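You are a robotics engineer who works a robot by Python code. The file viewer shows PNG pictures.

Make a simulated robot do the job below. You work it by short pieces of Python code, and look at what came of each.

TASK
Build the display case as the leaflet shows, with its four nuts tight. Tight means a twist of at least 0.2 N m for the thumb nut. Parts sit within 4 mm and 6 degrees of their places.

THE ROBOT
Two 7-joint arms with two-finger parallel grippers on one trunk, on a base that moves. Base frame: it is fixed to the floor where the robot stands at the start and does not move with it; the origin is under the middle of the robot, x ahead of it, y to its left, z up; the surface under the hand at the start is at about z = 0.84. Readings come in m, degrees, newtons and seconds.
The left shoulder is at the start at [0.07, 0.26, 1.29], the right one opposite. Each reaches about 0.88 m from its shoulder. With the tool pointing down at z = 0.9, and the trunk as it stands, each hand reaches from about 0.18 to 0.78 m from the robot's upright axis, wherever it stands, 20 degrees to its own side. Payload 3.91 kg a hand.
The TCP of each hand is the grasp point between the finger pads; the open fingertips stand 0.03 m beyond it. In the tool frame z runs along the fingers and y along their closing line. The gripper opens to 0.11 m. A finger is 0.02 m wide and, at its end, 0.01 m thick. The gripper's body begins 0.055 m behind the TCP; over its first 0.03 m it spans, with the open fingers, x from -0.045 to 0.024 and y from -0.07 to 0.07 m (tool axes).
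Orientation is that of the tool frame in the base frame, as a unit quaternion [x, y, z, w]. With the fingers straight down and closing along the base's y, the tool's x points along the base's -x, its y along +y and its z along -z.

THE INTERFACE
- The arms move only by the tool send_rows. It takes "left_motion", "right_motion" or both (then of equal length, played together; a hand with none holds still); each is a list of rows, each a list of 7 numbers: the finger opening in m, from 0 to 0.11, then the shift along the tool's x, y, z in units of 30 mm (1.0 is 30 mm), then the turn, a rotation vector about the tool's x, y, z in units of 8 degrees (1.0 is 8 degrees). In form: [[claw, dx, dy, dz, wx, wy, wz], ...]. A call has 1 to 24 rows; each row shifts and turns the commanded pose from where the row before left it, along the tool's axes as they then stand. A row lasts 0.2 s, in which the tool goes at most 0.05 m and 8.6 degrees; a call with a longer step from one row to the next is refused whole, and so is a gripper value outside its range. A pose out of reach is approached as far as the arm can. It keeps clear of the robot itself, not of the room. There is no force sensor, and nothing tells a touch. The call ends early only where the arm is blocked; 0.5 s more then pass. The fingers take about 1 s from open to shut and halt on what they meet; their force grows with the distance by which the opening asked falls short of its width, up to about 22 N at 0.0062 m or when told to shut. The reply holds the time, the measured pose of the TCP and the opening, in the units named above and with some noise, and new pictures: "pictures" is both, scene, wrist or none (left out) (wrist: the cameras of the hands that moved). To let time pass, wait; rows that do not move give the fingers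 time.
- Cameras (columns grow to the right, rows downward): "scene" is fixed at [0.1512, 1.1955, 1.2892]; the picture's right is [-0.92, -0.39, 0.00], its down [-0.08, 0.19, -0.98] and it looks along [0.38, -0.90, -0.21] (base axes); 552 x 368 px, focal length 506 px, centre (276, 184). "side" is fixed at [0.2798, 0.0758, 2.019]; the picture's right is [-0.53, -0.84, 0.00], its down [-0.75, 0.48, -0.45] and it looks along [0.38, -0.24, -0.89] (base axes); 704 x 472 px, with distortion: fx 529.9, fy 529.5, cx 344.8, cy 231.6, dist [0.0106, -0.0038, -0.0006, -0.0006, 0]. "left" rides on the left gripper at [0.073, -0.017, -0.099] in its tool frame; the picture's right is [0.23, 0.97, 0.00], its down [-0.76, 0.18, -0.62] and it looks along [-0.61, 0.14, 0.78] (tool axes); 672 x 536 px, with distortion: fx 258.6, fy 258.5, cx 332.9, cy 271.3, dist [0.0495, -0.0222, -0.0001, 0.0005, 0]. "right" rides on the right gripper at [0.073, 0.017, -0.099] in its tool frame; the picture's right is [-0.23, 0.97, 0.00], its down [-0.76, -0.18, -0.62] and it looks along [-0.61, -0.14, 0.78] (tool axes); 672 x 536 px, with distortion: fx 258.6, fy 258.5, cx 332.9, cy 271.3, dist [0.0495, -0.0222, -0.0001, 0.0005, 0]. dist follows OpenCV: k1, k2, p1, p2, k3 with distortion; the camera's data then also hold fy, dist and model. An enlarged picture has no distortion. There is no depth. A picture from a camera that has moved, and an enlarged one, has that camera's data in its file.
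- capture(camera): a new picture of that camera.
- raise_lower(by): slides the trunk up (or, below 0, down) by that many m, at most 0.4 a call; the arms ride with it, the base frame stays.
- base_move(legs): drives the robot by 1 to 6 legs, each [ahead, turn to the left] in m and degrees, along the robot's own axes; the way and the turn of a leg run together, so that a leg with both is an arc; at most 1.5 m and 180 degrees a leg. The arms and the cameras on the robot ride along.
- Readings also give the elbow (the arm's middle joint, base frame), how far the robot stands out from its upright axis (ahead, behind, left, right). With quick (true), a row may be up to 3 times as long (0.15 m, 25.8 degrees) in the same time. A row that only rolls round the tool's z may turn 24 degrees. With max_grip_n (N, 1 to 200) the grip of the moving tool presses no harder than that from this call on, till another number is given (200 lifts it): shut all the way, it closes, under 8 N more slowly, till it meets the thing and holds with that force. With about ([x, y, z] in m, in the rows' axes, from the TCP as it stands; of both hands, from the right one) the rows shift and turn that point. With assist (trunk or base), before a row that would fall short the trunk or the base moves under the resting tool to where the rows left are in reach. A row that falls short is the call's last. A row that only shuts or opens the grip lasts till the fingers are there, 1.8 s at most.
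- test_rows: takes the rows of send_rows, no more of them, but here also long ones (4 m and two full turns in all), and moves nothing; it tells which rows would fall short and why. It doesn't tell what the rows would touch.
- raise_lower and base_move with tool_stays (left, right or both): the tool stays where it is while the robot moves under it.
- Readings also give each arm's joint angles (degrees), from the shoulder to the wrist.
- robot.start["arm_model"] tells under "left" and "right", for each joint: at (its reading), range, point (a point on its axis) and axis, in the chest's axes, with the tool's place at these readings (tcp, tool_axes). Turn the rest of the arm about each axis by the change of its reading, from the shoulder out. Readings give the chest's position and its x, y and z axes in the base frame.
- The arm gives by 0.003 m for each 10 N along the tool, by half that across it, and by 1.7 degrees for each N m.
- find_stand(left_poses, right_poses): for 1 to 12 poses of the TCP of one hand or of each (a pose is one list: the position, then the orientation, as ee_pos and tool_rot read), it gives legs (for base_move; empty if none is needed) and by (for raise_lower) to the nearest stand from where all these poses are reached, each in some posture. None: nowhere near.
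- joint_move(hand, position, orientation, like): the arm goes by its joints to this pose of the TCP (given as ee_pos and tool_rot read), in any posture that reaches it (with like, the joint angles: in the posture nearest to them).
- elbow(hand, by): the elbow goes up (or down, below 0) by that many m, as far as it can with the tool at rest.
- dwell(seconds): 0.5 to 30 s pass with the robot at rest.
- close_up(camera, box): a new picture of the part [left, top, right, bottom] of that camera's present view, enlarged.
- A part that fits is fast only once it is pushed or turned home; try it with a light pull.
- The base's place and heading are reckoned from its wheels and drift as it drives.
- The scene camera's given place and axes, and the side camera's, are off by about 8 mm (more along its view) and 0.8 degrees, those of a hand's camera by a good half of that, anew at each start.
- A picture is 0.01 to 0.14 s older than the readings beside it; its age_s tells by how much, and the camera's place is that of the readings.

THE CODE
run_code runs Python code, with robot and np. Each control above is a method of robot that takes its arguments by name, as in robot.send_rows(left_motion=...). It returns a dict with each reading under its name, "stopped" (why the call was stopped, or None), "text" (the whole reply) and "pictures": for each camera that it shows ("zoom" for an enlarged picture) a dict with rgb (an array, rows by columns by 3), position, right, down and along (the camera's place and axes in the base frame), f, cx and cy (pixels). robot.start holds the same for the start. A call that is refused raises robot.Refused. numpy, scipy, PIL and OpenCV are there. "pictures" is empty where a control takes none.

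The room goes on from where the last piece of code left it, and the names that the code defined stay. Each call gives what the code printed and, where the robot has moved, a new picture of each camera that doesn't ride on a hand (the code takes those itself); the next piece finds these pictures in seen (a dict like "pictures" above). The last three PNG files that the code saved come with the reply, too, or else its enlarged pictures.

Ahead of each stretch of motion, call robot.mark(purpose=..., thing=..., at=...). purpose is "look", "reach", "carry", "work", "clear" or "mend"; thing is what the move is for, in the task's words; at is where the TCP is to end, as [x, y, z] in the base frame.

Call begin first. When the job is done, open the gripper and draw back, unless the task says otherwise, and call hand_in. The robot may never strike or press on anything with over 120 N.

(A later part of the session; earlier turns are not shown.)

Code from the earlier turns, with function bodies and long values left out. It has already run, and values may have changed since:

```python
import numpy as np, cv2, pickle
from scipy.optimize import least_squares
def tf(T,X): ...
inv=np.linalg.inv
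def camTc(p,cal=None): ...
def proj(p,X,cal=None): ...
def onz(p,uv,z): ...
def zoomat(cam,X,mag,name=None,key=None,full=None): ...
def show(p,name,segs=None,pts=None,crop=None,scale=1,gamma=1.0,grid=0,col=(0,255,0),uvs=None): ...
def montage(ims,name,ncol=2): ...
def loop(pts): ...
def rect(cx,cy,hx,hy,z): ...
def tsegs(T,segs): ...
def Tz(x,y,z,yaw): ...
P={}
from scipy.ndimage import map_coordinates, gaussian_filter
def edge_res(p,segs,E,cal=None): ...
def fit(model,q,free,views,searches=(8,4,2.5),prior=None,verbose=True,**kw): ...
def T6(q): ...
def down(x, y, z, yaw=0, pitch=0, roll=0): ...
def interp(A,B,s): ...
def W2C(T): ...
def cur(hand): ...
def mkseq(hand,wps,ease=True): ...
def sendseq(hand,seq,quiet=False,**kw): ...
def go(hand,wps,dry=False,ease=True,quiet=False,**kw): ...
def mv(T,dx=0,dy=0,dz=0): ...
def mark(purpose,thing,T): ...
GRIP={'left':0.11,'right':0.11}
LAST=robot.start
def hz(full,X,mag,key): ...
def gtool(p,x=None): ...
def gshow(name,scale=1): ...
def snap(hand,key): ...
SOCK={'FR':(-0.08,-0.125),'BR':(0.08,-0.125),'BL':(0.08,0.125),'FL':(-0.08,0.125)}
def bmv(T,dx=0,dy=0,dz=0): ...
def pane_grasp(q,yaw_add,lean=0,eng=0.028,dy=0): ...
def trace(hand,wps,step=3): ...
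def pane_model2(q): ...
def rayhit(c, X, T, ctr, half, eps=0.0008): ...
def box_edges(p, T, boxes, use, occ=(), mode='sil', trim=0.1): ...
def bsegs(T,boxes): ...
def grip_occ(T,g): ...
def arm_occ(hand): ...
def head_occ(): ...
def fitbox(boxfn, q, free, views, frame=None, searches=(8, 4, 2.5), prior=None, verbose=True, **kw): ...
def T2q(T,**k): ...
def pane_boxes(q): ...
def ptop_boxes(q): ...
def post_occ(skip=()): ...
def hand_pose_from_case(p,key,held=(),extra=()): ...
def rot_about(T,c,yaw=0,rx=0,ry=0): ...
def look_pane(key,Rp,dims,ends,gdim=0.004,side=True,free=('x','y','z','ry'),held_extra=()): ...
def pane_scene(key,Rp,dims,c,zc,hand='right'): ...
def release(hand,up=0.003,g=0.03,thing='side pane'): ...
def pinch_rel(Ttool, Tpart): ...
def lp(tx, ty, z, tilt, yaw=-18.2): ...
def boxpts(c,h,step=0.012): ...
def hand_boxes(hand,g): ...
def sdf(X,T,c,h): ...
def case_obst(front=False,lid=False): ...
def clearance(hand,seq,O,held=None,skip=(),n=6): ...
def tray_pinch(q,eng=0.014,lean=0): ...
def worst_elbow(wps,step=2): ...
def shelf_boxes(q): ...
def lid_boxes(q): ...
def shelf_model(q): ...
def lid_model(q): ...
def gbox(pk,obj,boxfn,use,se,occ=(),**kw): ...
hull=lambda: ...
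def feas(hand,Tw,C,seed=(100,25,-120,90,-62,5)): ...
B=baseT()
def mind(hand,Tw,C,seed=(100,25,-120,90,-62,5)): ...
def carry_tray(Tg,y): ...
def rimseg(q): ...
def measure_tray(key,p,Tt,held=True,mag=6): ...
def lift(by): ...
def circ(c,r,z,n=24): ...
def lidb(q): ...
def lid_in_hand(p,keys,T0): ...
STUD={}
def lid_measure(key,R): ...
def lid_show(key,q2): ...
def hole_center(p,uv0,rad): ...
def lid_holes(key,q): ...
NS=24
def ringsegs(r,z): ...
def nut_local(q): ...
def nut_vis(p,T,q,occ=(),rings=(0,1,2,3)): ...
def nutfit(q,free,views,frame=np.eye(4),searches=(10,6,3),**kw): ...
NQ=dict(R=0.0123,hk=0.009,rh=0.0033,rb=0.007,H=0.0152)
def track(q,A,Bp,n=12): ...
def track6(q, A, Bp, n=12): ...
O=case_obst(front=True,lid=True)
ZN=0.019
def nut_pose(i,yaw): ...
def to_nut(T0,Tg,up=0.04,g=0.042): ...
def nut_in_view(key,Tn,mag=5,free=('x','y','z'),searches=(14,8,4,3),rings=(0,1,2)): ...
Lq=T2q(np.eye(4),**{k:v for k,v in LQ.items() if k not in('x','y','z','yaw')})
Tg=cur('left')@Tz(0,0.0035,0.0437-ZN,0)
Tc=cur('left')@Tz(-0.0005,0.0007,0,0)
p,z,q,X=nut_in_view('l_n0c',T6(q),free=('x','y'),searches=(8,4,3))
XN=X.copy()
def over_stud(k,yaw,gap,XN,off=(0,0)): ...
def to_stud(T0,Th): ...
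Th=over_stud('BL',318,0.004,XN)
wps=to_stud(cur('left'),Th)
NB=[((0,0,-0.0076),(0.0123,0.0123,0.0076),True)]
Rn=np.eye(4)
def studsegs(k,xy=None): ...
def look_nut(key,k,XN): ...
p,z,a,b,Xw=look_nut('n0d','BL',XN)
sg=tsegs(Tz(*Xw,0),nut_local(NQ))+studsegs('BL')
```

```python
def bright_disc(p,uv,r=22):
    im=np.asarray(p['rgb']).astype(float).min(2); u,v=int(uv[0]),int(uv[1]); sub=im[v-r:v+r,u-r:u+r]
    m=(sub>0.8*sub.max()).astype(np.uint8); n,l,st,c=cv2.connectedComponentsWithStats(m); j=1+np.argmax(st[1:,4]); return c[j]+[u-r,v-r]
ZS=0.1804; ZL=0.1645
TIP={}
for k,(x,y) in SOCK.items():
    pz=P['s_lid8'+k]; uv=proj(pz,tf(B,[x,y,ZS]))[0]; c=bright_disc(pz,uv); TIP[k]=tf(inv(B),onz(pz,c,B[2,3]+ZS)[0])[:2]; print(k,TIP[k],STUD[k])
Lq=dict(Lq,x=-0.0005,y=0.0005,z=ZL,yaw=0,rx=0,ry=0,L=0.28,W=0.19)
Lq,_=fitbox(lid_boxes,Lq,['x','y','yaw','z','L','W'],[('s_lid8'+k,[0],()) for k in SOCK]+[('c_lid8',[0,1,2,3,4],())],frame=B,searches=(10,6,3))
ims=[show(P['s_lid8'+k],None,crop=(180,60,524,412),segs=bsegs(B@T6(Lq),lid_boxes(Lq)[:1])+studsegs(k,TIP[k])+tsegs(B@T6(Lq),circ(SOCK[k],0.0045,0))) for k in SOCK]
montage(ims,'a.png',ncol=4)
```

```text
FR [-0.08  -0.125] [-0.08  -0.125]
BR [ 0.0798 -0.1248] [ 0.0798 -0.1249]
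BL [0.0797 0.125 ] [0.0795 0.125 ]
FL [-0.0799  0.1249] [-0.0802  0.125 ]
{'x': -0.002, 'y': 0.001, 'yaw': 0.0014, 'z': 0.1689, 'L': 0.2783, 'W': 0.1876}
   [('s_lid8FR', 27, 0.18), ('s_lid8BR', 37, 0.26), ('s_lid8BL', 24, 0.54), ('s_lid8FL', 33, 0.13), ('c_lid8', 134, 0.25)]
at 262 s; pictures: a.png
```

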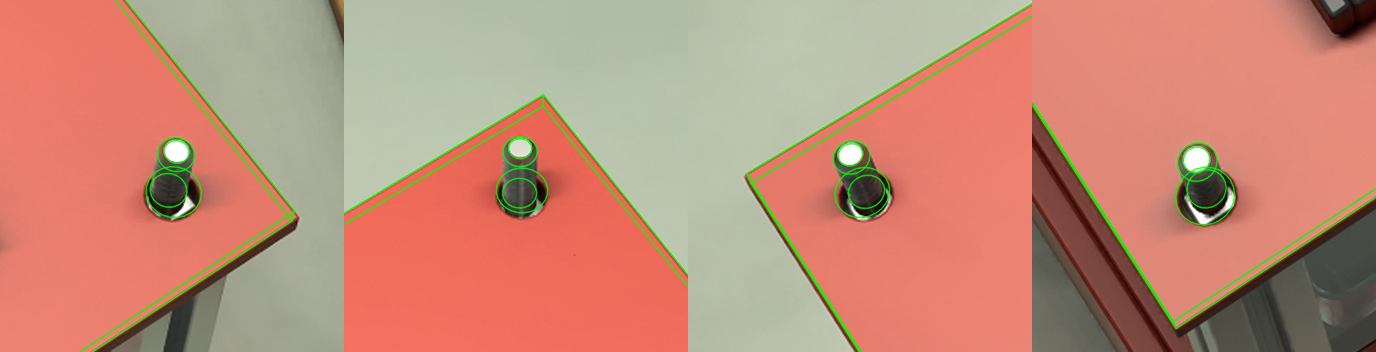

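```python
def lidtop(q): return tsegs(B@T6(q),loop(rect(0,0,q['W']/2,q['L']/2,0)))
def corner_idx(k,L=0.045):
    x,y=SOCK[k]; out=[]
    S=loop(rect(0,0,0.095,0.14,0)); c=np.array([np.sign(x)*0.095,np.sign(y)*0.14,0])
    for j,(a,b) in enumerate(S):
        n=np.linalg.norm(b-a)
        if np.linalg.norm(a-c)<1e-6: out.append((j,0.003/n,L/n))
        if np.linalg.norm(b-c)<1e-6: out.append((j,1-L/n,1-0.003/n))
    return out
Lq.update(x=-0.0005,y=0.0005,z=ZL,yaw=0,L=0.28,W=0.19)
Lq,_=fit(lidtop,Lq,['x','y','yaw','L','W'],[('s_lid8'+k,corner_idx(k)) for k in SOCK],searches=(6,4,3))
ims=[show(P['s_lid8'+k],None,crop=(180,60,524,412),segs=lidtop(Lq)+tsegs(B@T6(Lq),circ(SOCK[k],0.0045,0))) for k in SOCK]
STUD={k:TIP[k].copy() for k in TIP}
def edges_masked(p,segs,idx,occ):
    c=camTc(p)[:3,3]; out=[]
    for j,t0,t1 in idx:
        ts=np.linspace(t0,t1,40); X=segs[j][0]+(segs[j][1]-segs[j][0])*ts[:,None]; ok=np.ones(40,bool)
        for T2,c2,h2 in occ: ok&=~rayhit(c,X,T2,np.array(c2),h2)
        k=0
        while k<40:
            if ok[k]:
                m=k
                while m+1<40 and ok[m+1]: m+=1
                if m-k>=2: out.append((j,ts[k],ts[m]))
                k=m+1
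            else: k+=1
    return out
def hand_vs_stud(key,k,zn=None,held=True,verbose=True):
    # stud axis and nut top in the tool frame, from the hand picture; zn: nut top height in the case frame (from the scene picture)
    p=P['l_'+key]; Tt=gtool(p); occ=grip_occ(Tt,p['grip']); 
    q=nutfit(T2q(Tz(*tf(Tt,XN),0),**NQ),['x','y'],[('l_'+key+'z',occ,(0,2))],searches=(10,5,3),verbose=verbose)
    Xn=tf(inv(Tt),T6(q)[:3,3]); Xc=tf(inv(B),T6(q)[:3,3])
    dz=0 if zn is None else Xc[2]-zn
    occ2=occ+[(T6(q),(0,0,-0.0075),(0.0135,0.0135,0.009))]
    ql_=dict(Lq,z=ZL+dz); views=[(kk,edges_masked(P[kk],lidtop(ql_),corner_idx(k,L),occ2)) for kk,L in(('l_'+key+'z',0.06),('l_'+key+'w',0.12))]
    ql_,_=fit(lidtop,ql_,['x','y'],views,searches=(10,6,3),verbose=verbose)
    d=np.array([ql_['x']-Lq['x'],ql_['y']-Lq['y']])
    off=Xc[:2]-(STUD[k]+d); tcp=tf(inv(B),tf(Tt,[0,0,Xn[2]]))[:2]-(STUD[k]+d)
    print('hand: nut in tool',(Xn*1e3).round(2),'nut-stud',(off*1e3).round(2),'axis-stud',(tcp*1e3).round(2),'pose corr',(-d*1e3).round(2))
    return Xn,off,tcp,q,ql_
def look_nut(key,k,XN):
    p=snap('left','l_'+key); Xw=tf(gtool(p),XN); mid=mv(Tz(*Xw,0),dz=-0.012)[:3,3]
    z=hz(p,mid,4,'l_'+key+'z'); hz(p,mid,1.8,'l_'+key+'w'); a=zoomat('side',mid,12,key='s_'+key); b=zoomat('scene',mid,12,key='c_'+key)
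    return p,z,a,b,Xw
def fixed_nut(key,Xw,side=True):
    p=P['l_'+key]; occ=grip_occ(gtool(p),p['grip']); occ=[(T,c,np.array(h)+0.0005) for T,c,h in occ]
    q=T2q(inv(B)@Tz(*Xw,0),**NQ)
    q=nutfit(q,['x','y','z'],[('c_'+key,occ)]+([('s_'+key,arm_occ('left'),(0,2))] if side else []),frame=B,searches=(10,6,3),prior={'x':0.002,'y':0.002})
    return q
p,z,a,b,Xw=look_nut('n0d','BL',XN)
qf=fixed_nut('n0d',Xw+[0,0,0.001]); print('fixed: nut-stud',((np.array([qf['x'],qf['y']])-STUD['BL'])*1e3).round(2))
Xn,off,tcp,q,ql_=hand_vs_stud('n0d','BL',qf['z'])
sg=tsegs(B@T6(qf),nut_local(NQ))+studsegs('BL')
montage([np.hstack(ims[:2]),np.hstack(ims[2:]),show(P['l_n0dw'],None,gamma=0.7,segs=lidtop(ql_)+tsegs(T6(q),nut_local(NQ))),show(z,None,gamma=0.7,segs=lidtop(ql_)+tsegs(T6(q),nut_local(NQ))),show(a,None,gamma=0.5,segs=sg),show(b,None,gamma=0.7,segs=sg,scale=1.27)],'a.png')
```

```text
{'x': -0.0009, 'y': 0.0005, 'yaw': -0.0139, 'L': 0.2805, 'W': 0.1897}
   [('s_lid8FR', 98, 0.13), ('s_lid8BR', 94, 0.22), ('s_lid8BL', 96, 0.09), ('s_lid8FL', 52, 0.05)]
{'x': 0.0803, 'y': 0.1147, 'z': 0.1981}
   [('c_n0d', 134, 0.3), ('s_n0d', 0, None)]
fixed: nut-stud [  0.57 -10.31]
{'x': 0.7285, 'y': 0.0161}
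   [('l_n0dz', 108, 0.22)]
{'x': -0.2187, 'y': 0.0004}
   [('l_n0dz', 0, None), ('l_n0dw', 0, None)]
hand: nut in tool [-1.01 -0.05 19.18] nut-stud [214.82  -2.15] axis-stud [214.13  -1.42] pose corr [217.75   0.07]
at 262 s; pictures: a.png
```

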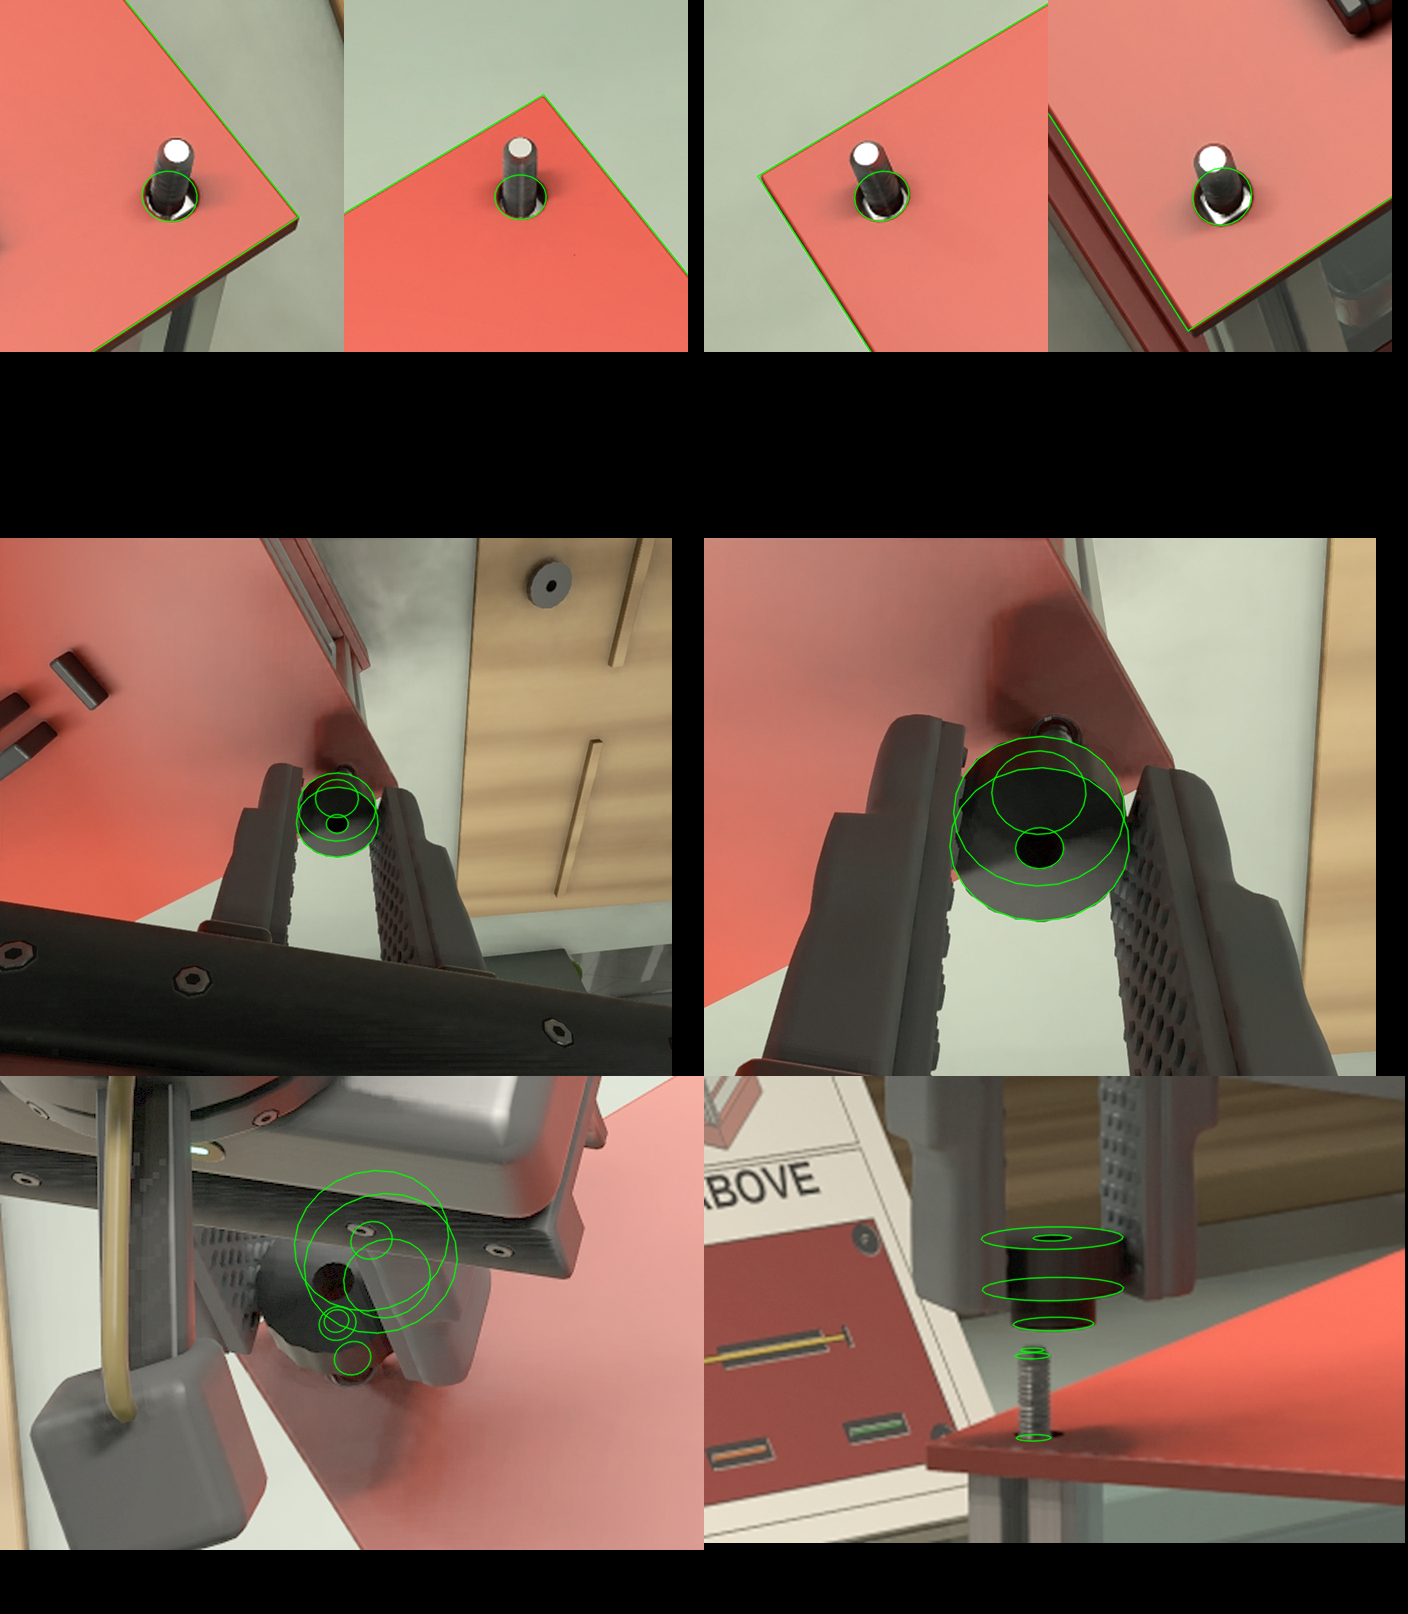

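```python
Lq['L']=0.28; Lq['y']=0.0003
def hand_vs_stud(key,k,zn=None,verbose=False,Xg=None):
    p=P['l_'+key]; Tt=gtool(p); occ=grip_occ(Tt,p['grip']); Xg=XN if Xg is None else Xg
    q=nutfit(T2q(Tz(*tf(Tt,Xg),0),**NQ),['x','y'],[('l_'+key+'z',occ,(0,2))],searches=(10,5,3),verbose=verbose)
    Xn=tf(inv(Tt),T6(q)[:3,3]); Xc=tf(inv(B),T6(q)[:3,3])
    dz=0 if zn is None else Xc[2]-zn
    occ2=occ+[(T6(q),(0,0,-0.0075),(0.0135,0.0135,0.009))]
    ql_=dict(Lq,z=ZL+dz); views=[(kk,edges_masked(P[kk],lidtop(ql_),corner_idx(k,L),occ2)) for kk,L in(('l_'+key+'z',0.07),('l_'+key+'w',0.15))]
    ql_,E=fit(lidtop,ql_,['x','y'],views,searches=(12,6,3),verbose=verbose,prior={'x':0.003,'y':0.003})
    d=np.array([ql_['x']-Lq['x'],ql_['y']-Lq['y']])
    off=Xc[:2]-(STUD[k]+d); tcp=tf(inv(B),tf(Tt,[0,0,Xn[2]]))[:2]-(STUD[k]+d)
    print('hand: nut in tool',(Xn*1e3).round(2),'nut-stud',(off*1e3).round(2),'axis-stud',(tcp*1e3).round(2),'pose corr',(-d*1e3).round(2),'edges',[sorted(set(e[:,0].astype(int).tolist())) for e in E])
    return Xn,off,tcp,q,ql_
def scene_nut(key,k,xy,z0,verbose=False):
    # lateral place (along the scene picture's right) and height of the nut's top, depth taken as given
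    p=P['l_'+key]; occ=[(T,c,np.array(h)+0.0005) for T,c,h in grip_occ(gtool(p),p['grip'])]
    pc=P['c_'+key]; dv=tf(inv(B),camTc(pc)[:3,3])[:2]-np.array(xy); dv/=np.linalg.norm(dv); rt=np.array([-dv[1],dv[0]])
    q=dict(NQ,s=0.0,z=z0); Tq=lambda q:B@Tz(xy[0]+q['s']*rt[0],xy[1]+q['s']*rt[1],q['z'],0)
    def model(q):
        S=nut_local(q); S=S+[(np.r_[sg*q['rb']*rt,-q['hk']-0.003],np.r_[sg*q['rb']*rt,-q['H']+0.0005]) for sg in(1,-1)]+[(np.r_[sg*q['R']*rt,-0.0005],np.r_[sg*q['R']*rt,-q['hk']+0.0005]) for sg in(1,-1)]
        return tsegs(Tq(q),S)
    idx=nut_vis(pc,Tq(q),q,occ)+edges_masked(pc,model(q),[(4*NS+j,0.1,0.9) for j in range(4)],occ)
    q,E=fit(model,q,['s','z'],[('c_'+key,idx)],searches=(9,5,3),verbose=verbose,prior={'s':0.003})
    s=(np.array(xy)-STUD[k])@rt+q['s']
    print('scene: nut-stud along',rt.round(2),'%.2f mm (given %.2f); top z %.4f, gap to lid %.1f mm'%(s*1e3,(np.array(xy)-STUD[k])@rt*1e3,q['z'],(q['z']-NQ['H']-ZL)*1e3))
    return s,rt,q['z'],model(q)
Xc=tf(inv(B),Xw); s,rt,zn,sg=scene_nut('n0d','BL',Xc[:2],Xc[2]+0.001)
Xn,off,tcp,q,ql_=hand_vs_stud('n0d','BL',zn,verbose=True); print('hand along scene right %.2f'%(off@rt*1e3))
def show_nut(key,k,q,ql_,sg,gamma=0.7):
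    s1=lidtop(ql_)+tsegs(T6(q),nut_local(NQ)[:NS]+nut_local(NQ)[2*NS:3*NS])+tsegs(B@T6(ql_),circ(SOCK[k],0.0045,0))
    montage([show(P['l_'+key+'z'],None,gamma=gamma,segs=s1),show(P['s_'+key],None,gamma=0.5,segs=sg[:NS]+sg[2*NS:3*NS]),show(P['c_'+key],None,gamma=gamma,scale=1.27),show(P['c_'+key],None,gamma=gamma,segs=sg+studsegs(k),scale=1.27)],'a.png')
show_nut('n0d','BL',q,ql_,sg)
```

```text
scene: nut-stud along [-0.91 -0.41] 3.78 mm (given 3.57); top z 0.1995, gap to lid 19.8 mm
{'x': 0.7285, 'y': 0.0161}
   [('l_n0dz', 108, 0.22)]
{'x': -0.0009, 'y': 0.0001}
   [('l_n0dz', 34, 0.19), ('l_n0dw', 32, 2.58)]
hand: nut in tool [-1.01 -0.05 19.18] nut-stud [-2.93 -2.01] axis-stud [-3.62 -1.28] pose corr [-0.   0.2] edges [[2], [2]]
hand along scene right 3.50
at 262 s; pictures: a.png
```

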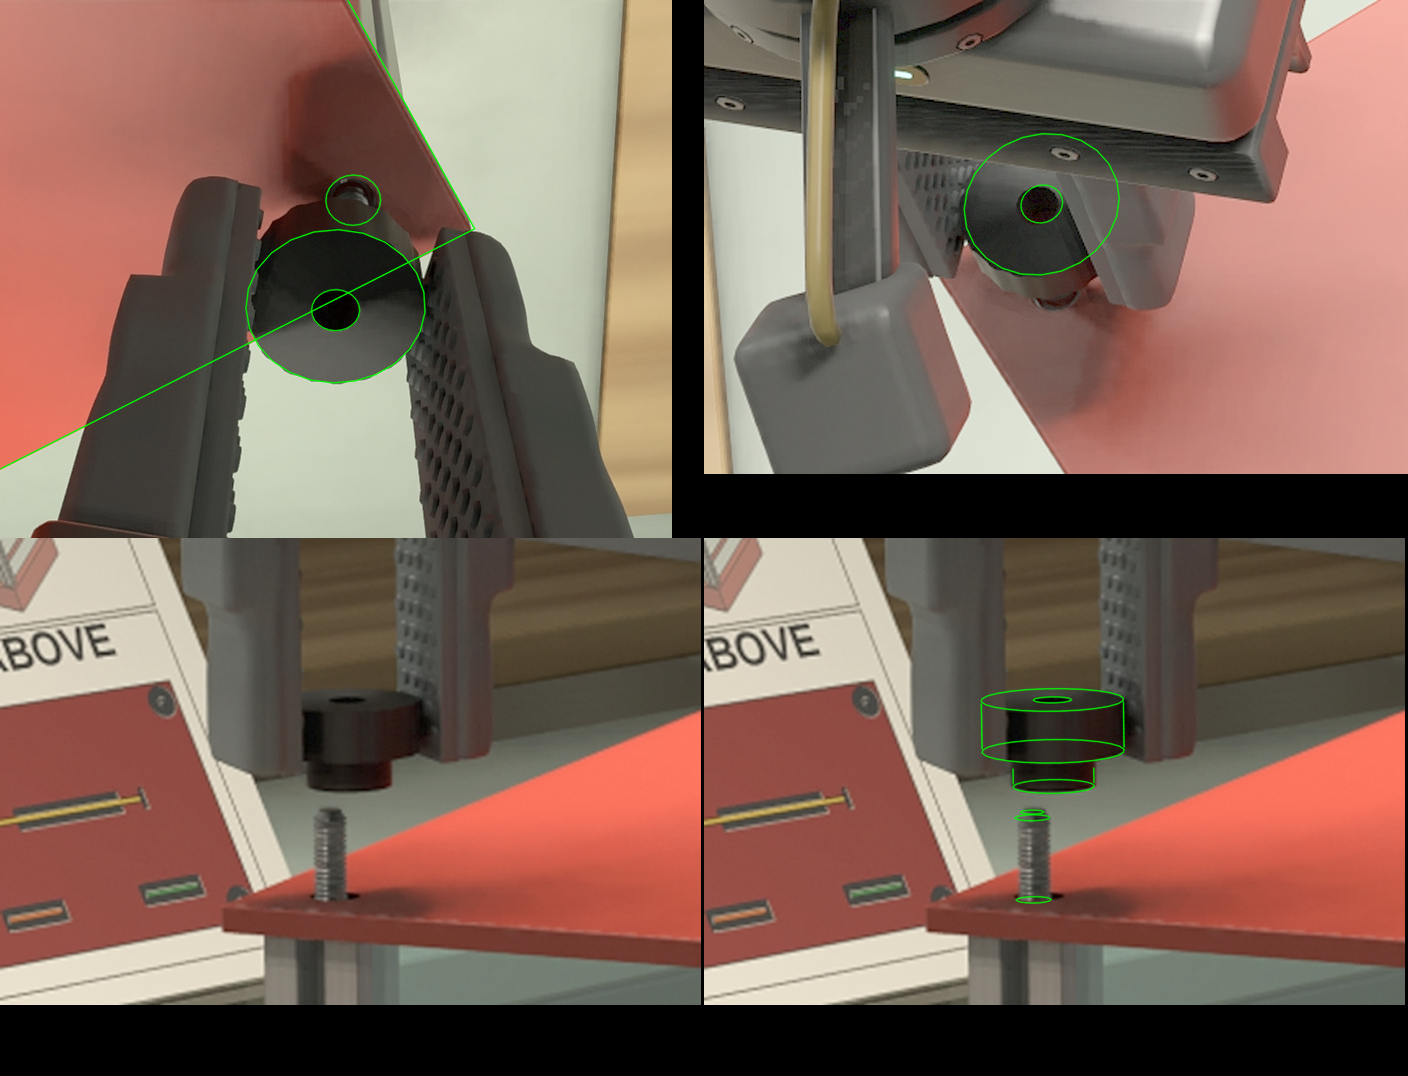

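```python
def nudge(dx,dy,dz=0,g=None,**kw):
    Tc=bmv(cur('left'),dx,dy,dz); g=GRIP['left'] if g is None else g
    sendseq('left',[(W2C(interp(cur('left'),Tc,0.6)),g),(W2C(Tc),g)],**kw)
def check_nut(key,k,Xg=None,dz0=0.001,showit=True):
    Xg=XN if Xg is None else Xg
    p,z,a,b,Xw=look_nut(key,k,Xg); Xc=tf(inv(B),Xw)
    s,rt,zn,sg=scene_nut(key,k,Xc[:2],Xc[2]+dz0)
    Xn,off,tcp,q,ql_=hand_vs_stud(key,k,zn,Xg=Xg)
    print('   hand along scene right %.2f; nut top by hand %.4f'%(off@rt*1e3,Xc[2]))
    if showit: show_nut(key,k,q,ql_,sg)
    return dict(s=s,rt=rt,zn=zn,Xn=Xn,off=off,tcp=tcp,Xc=Xc)
nudge(0.0031,0.0021,-0.002)
m=check_nut('n0e','BL')
```

```text
t=263.1 left at [0.7334 0.0196 1.1007] ypr [-41.7    0.4    0.09] | off cmd mm [-0.  -1.8 -1. ] deg [-0.34 -0.24  0.3 ] grip 0.0239
   q [117.8, 27.7, -116.6, 115.0, -67.9, 16.5, 161.3] elbow(t) [0.632 0.469 1.439] chest z 1.2903
scene: nut-stud along [-0.91 -0.42] -0.51 mm (given -1.97); top z 0.1975, gap to lid 17.8 mm
hand: nut in tool [-1.   -0.05 19.18] nut-stud [ 2.54 -0.73] axis-stud [1.85 0.01] pose corr [-0.    0.11] edges [[2], [2]]
   hand along scene right -2.00; nut top by hand 0.1962
at 263 s; pictures: scene, side, a.png
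```

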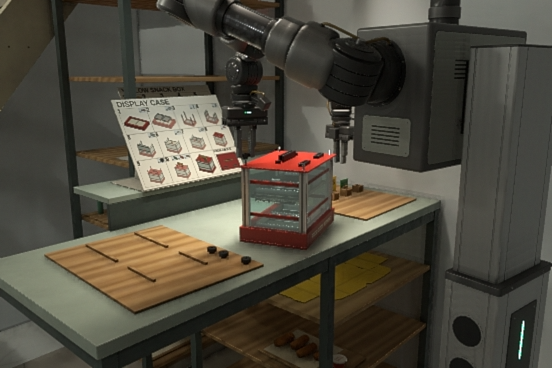

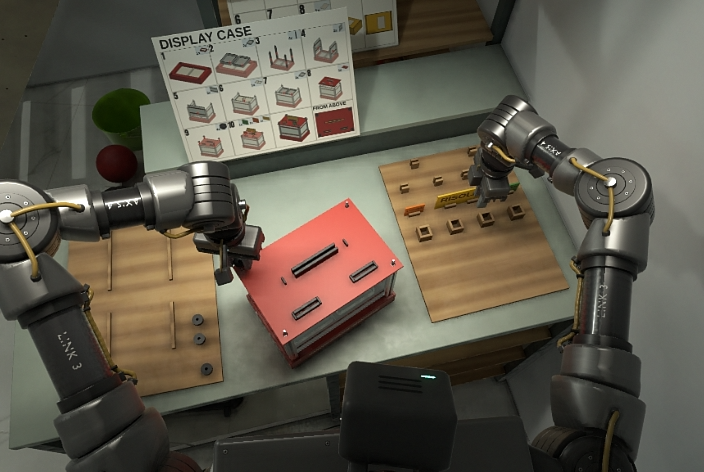

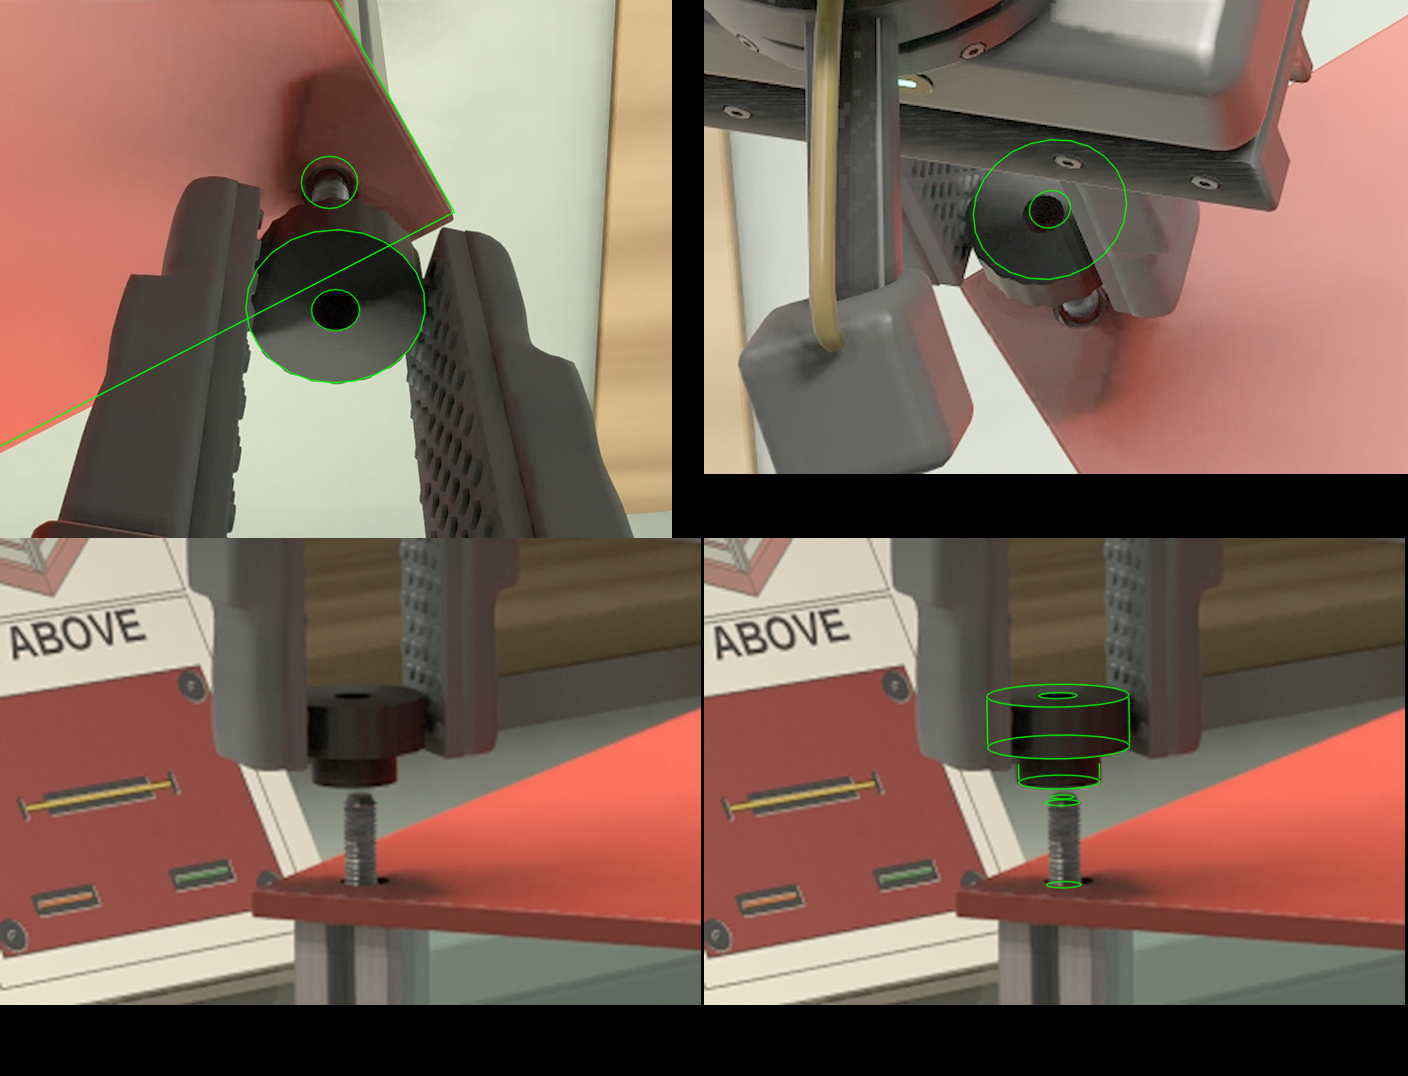

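```python
def lid_sil(p,q,k,L):
    T=B@T6(q); cl=tf(inv(T),camTc(p)[:3,3]); sx,sy=np.sign(SOCK[k]); W,Ln=q['W']/2,q['L']/2
    zx=-0.004 if cl[0]*sx>W else 0; zy=-0.004 if cl[1]*sy>Ln else 0
    return tsegs(T,[(np.array([sx*W,sy*(Ln-0.002),zx]),np.array([sx*W,sy*(Ln-L),zx])),(np.array([sx*(W-0.002),sy*Ln,zy]),np.array([sx*(W-L),sy*Ln,zy]))])
def red_edges(p,segs,inside,search):
    im=np.asarray(p['rgb']).astype(np.float32); H,W=im.shape[:2]; out=[]
    ch=[gaussian_filter(im[...,i],0.7) for i in range(3)]; ui=proj(p,inside)[0]
    for j,(a,b) in enumerate(segs):
        for t in np.linspace(0,1,60):
            X=a+(b-a)*t; qc=tf(inv(camTc(p)),X)
            if qc[2]<0.02 or np.hypot(qc[0],qc[1])>1.5*qc[2]: continue
            uv=proj(p,X)[0]; d=proj(p,X+(b-a)*1e-3)[0]-uv; d/=np.linalg.norm(d); nr=np.array([-d[1],d[0]])
            if (ui-uv)@nr>0: nr=-nr
            if not(search+8<uv[0]<W-search-8 and search+8<uv[1]<H-search-8): continue
            s=np.arange(-search-5,search+5.01,0.25); qq=uv+s[:,None]*nr
            R,Gc,Bc=[map_coordinates(c,[qq[:,1],qq[:,0]],order=1) for c in ch]
            red=(R-Gc)/(R+Gc+10)
            if red[:12].min()<0.10 or red[-12:].max()>0.03 or Gc[-12:].min()<110 or (Gc[-12:]-Bc[-12:]).min()<6: continue
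            kx=np.where(red>0.5*(red[:12].mean()+red[-12:].mean()))[0].max(); lo,hi=max(kx-10,0),min(kx+14,len(s)-1)
            g=np.diff(Gc[lo:hi+1]); 
            if g.max()<=0: continue
            w=np.maximum(g-0.5*g.max(),0); ss=(s[lo:hi]+0.125)@w/w.sum()
            out.append((j,t,*(uv+nr*ss),*nr))
    return np.array(out).reshape(-1,6)
def hand_vs_stud(key,k,zn=None,verbose=False,Xg=None):
    p=P['l_'+key]; Tt=gtool(p); occ=grip_occ(Tt,p['grip']); Xg=XN if Xg is None else Xg
    q=nutfit(T2q(Tz(*tf(Tt,Xg),0),**NQ),['x','y'],[('l_'+key+'z',occ,(0,2))],searches=(14,8,4,3),verbose=verbose)
    Xn=tf(inv(Tt),T6(q)[:3,3]); Xc=tf(inv(B),T6(q)[:3,3])
    dz=0 if zn is None else Xc[2]-zn
    ql_=dict(Lq,z=ZL+dz); views=[(P['l_'+key+'z'],0.08,1),(P['l_'+key+'w'],0.12,0.7)]; ins=tf(B,[SOCK[k][0]*0.8,SOCK[k][1]*0.85,ZL])
    for se in(14,5):
        Es=[red_edges(pp,lid_sil(pp,ql_,k,L),ins,se) for pp,L,w in views]
        def res(x): return np.concatenate([w*edge_res(pp,lid_sil(pp,dict(ql_,x=x[0],y=x[1]),k,L),E) for (pp,L,w),E in zip(views,Es)]+[(x-[Lq['x'],Lq['y']])/0.003])
        sol=least_squares(res,[ql_['x'],ql_['y']],loss='cauchy',f_scale=1.5,x_scale=1e-3); ql_.update(x=sol.x[0],y=sol.x[1])
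    d=np.array([ql_['x']-Lq['x'],ql_['y']-Lq['y']])
    off=Xc[:2]-(STUD[k]+d); tcp=tf(inv(B),tf(Tt,[0,0,Xn[2]]))[:2]-(STUD[k]+d)
    print('hand: nut in tool',(Xn*1e3).round(2),'nut-stud',(off*1e3).round(2),'axis-stud',(tcp*1e3).round(2),'pose corr',(-d*1e3).round(2),'edges',[np.bincount(e[:,0].astype(int),minlength=2).tolist() for e in Es],'res %.2f'%np.median(np.abs(sol.fun)))
    return Xn,off,tcp,q,ql_
for key,zn in(('n0d',0.1995),('n0e',0.1975)):
    Xn,off,tcp,q,ql_=hand_vs_stud(key,'BL',zn); print('   along scene right %.2f'%(off@m['rt']*1e3))
    pz=P['s_'+key]; Xw=tf(B,[*(STUD['BL']+off),zn])
    qs_=nutfit(T2q(inv(B)@Tz(*Xw,0),**NQ),['x','y'],[('s_'+key,(),(2,))],frame=B,searches=(8,4,3),verbose=False); print('   side: nut-stud',((np.array([qs_['x'],qs_['y']])-STUD['BL'])*1e3).round(2))
```

```text
hand: nut in tool [-1.01 -0.05 19.18] nut-stud [-3.09 -1.5 ] axis-stud [-3.78 -0.77] pose corr [-0.16  0.72] edges [[2, 25], [17, 16]] res 0.19
   along scene right 3.43
   side: nut-stud [-2.92 -1.6 ]
hand: nut in tool [-1.   -0.05 19.18] nut-stud [ 1.27 -0.17] axis-stud [0.58 0.57] pose corr [-1.27  0.67] edges [[5, 23], [21, 15]] res 0.14
   along scene right -1.08
   side: nut-stud [ 1.09 -0.14]
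at 263 s; pictures: none, as the robot has not moved
```

```python
Tc=bmv(cur('left'),-0.0009,0.0002,-0.0008)
sendseq('left',[(W2C(Tc),0.0)]+[(W2C(mv(Tc,dz=-d)),0.0) for d in(0.0007,0.0018,0.003,0.004)])
m=check_nut('n0f','BL')
```

```text
t=264.4 left at [0.7307 0.0184 1.0961] ypr [-41.8    0.3    0.13] | off cmd mm [-1.8 -3.1 -0.8] deg [-0.3  -0.13  0.2 ] grip 0.0239
   q [117.1, 27.6, -116.6, 115.3, -67.7, 15.8, 161.7] elbow(t) [0.629 0.471 1.435] chest z 1.2903
scene: nut-stud along [-0.91 -0.42] 0.85 mm (given -0.65); top z 0.1927, gap to lid 13.0 mm
hand: nut in tool [-1.   -0.05 19.18] nut-stud [-0.4  -0.44] axis-stud [-1.09  0.29] pose corr [-1.4   0.21] edges [[1, 24], [18, 16]] res 0.15
   hand along scene right 0.55; nut top by hand 0.1919
at 264 s; pictures: scene, side, a.png
```

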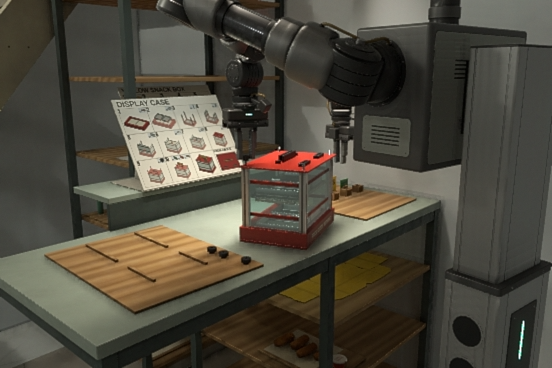

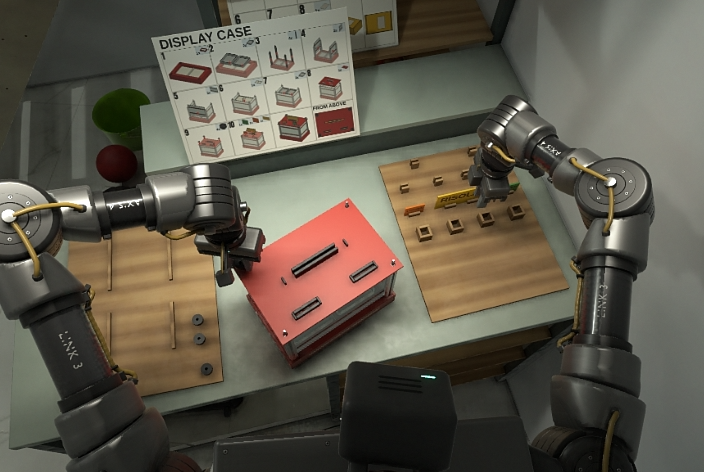

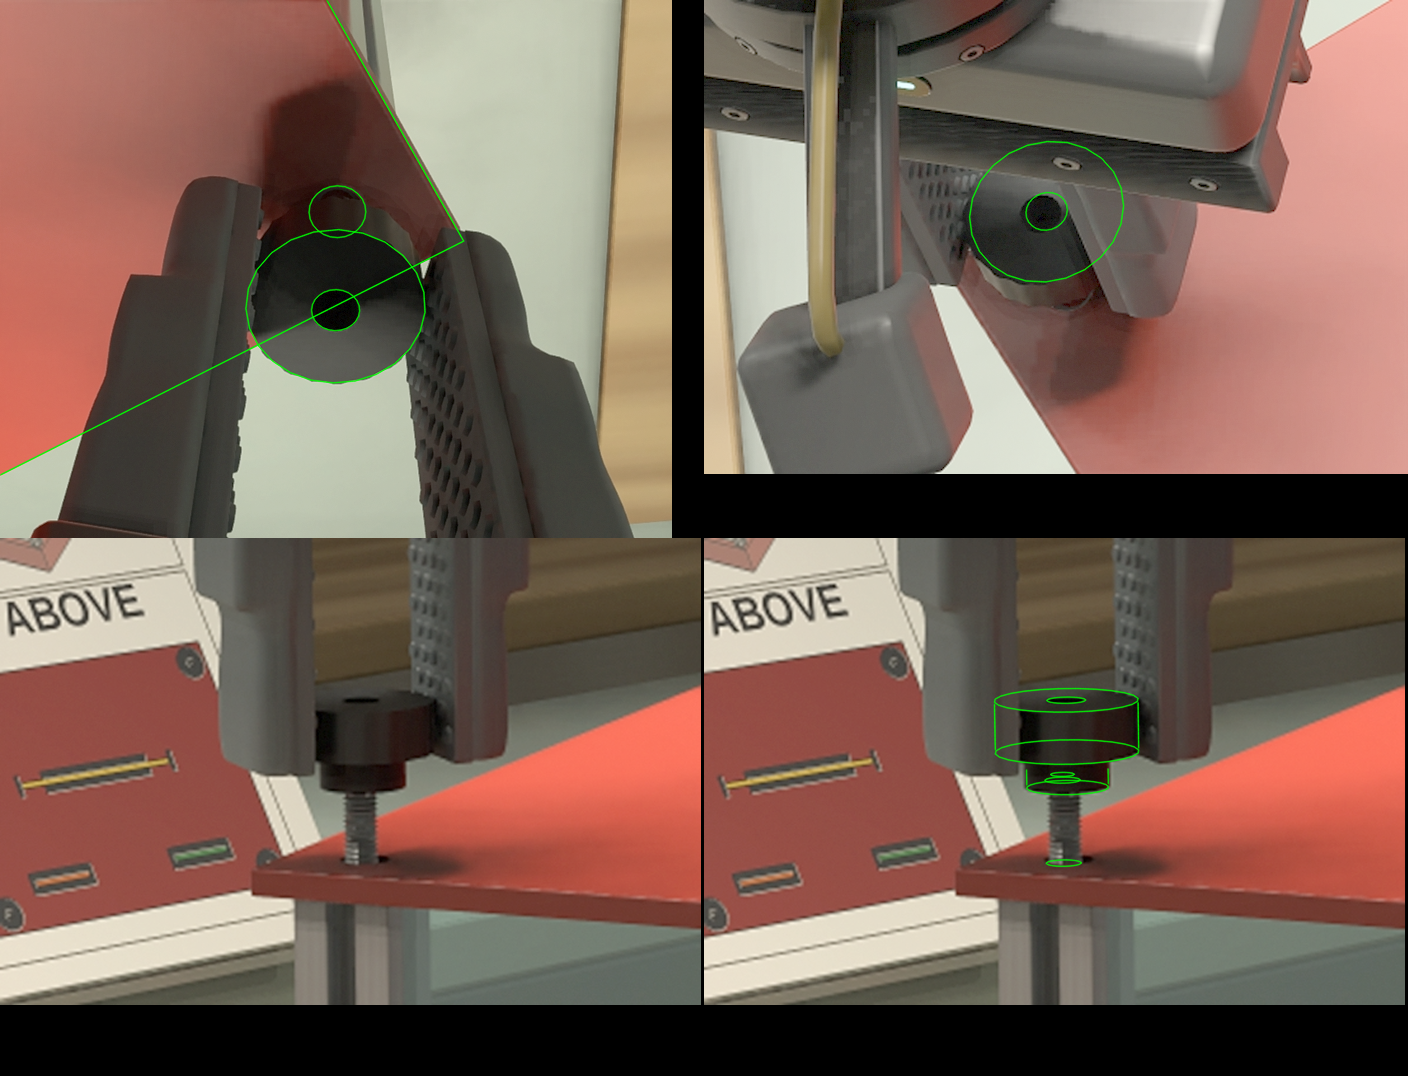

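```python
Tc=bmv(cur('left'),0.0003,0.0003,0)
sendseq('left',[(W2C(mv(Tc,dz=-d)),0.0) for d in(0.0012,0.0025,0.0035)])
m=check_nut('n0g','BL')
```

```text
t=265.3 left at [0.7317 0.0179 1.0939] ypr [-41.8    0.3    0.13] | off cmd mm [-1.1 -3.9  0.5] deg [-0.3  -0.13  0.2 ] grip 0.0239
   q [116.7, 27.7, -116.7, 115.4, -67.6, 15.2, 161.7] elbow(t) [0.627 0.47  1.429] chest z 1.2903
scene: nut-stud along [-0.91 -0.42] 0.53 mm (given -0.08); top z 0.1886, gap to lid 8.9 mm
hand: nut in tool [-1.01 -0.06 19.18] nut-stud [-0.19  0.1 ] axis-stud [-0.88  0.84] pose corr [-0.75  1.17] edges [[3, 22], [17, 15]] res 0.15
   hand along scene right 0.13; nut top by hand 0.1891
at 265 s; pictures: scene, side, a.png
```

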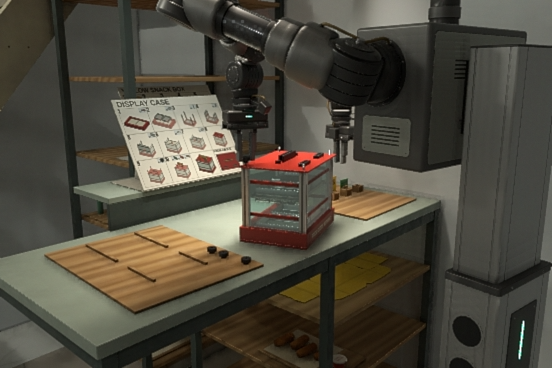

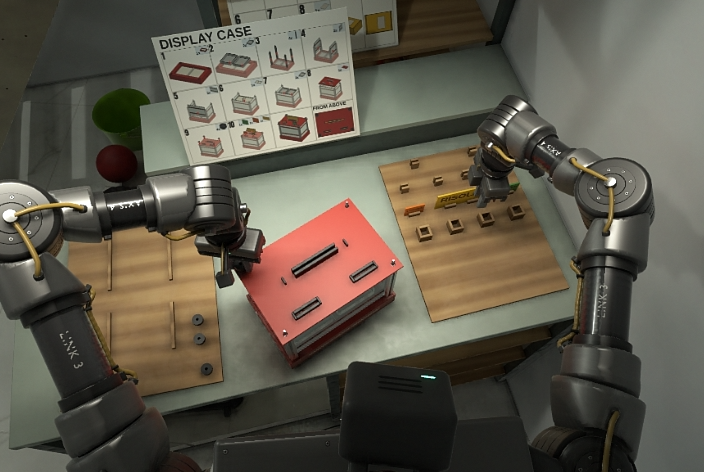

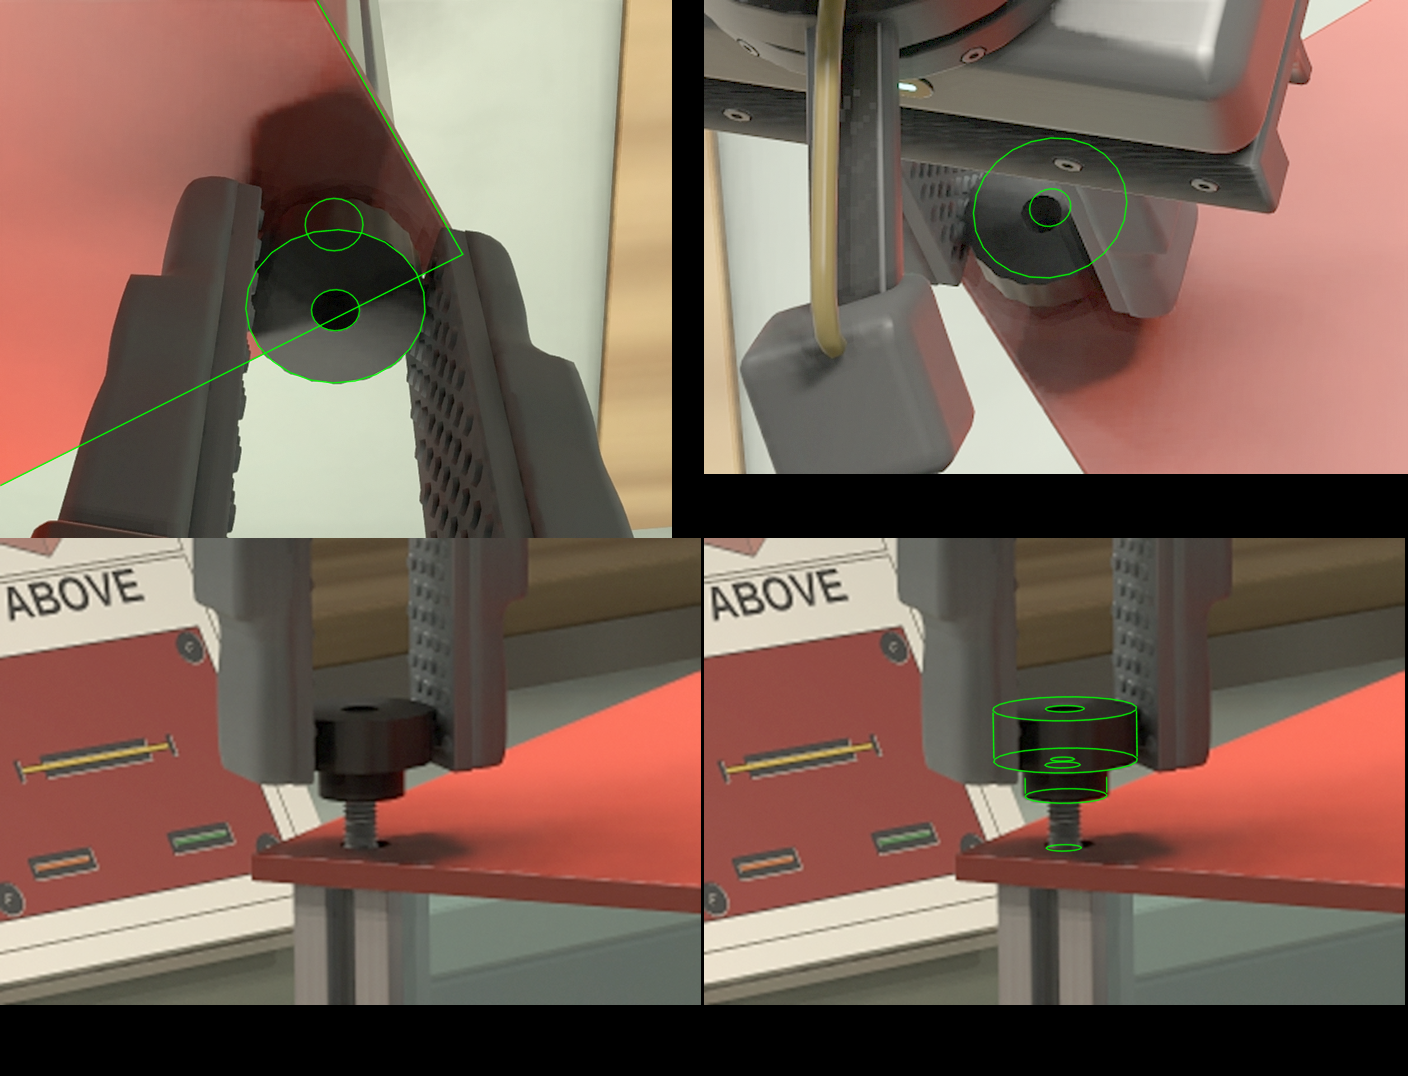

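```python
Tc=cur('left')
sendseq('left',[(W2C(mv(Tc,dz=-d)),0.0) for d in(0.0015,0.003,0.004)])
m=check_nut('n0h','BL',dz0=0)
```

```text
t=266.1 left at [0.7316 0.0193 1.0888] ypr [-41.8    0.3    0.13] | off cmd mm [-1.2 -2.5 -0.6] deg [-0.3  -0.13  0.2 ] grip 0.0239
   q [116.3, 27.6, -116.8, 115.2, -67.5, 14.8, 161.6] elbow(t) [0.63  0.473 1.431] chest z 1.2903
scene: nut-stud along [-0.91 -0.42] 0.21 mm (given -1.69); top z 0.1854, gap to lid 5.7 mm
hand: nut in tool [-1.   -0.06 19.18] nut-stud [ 0.04 -0.42] axis-stud [-0.64  0.32] pose corr [-1.89 -0.21] edges [[3, 21], [14, 14]] res 0.23
   hand along scene right 0.13; nut top by hand 0.1849
at 266 s; pictures: scene, side, a.png
```

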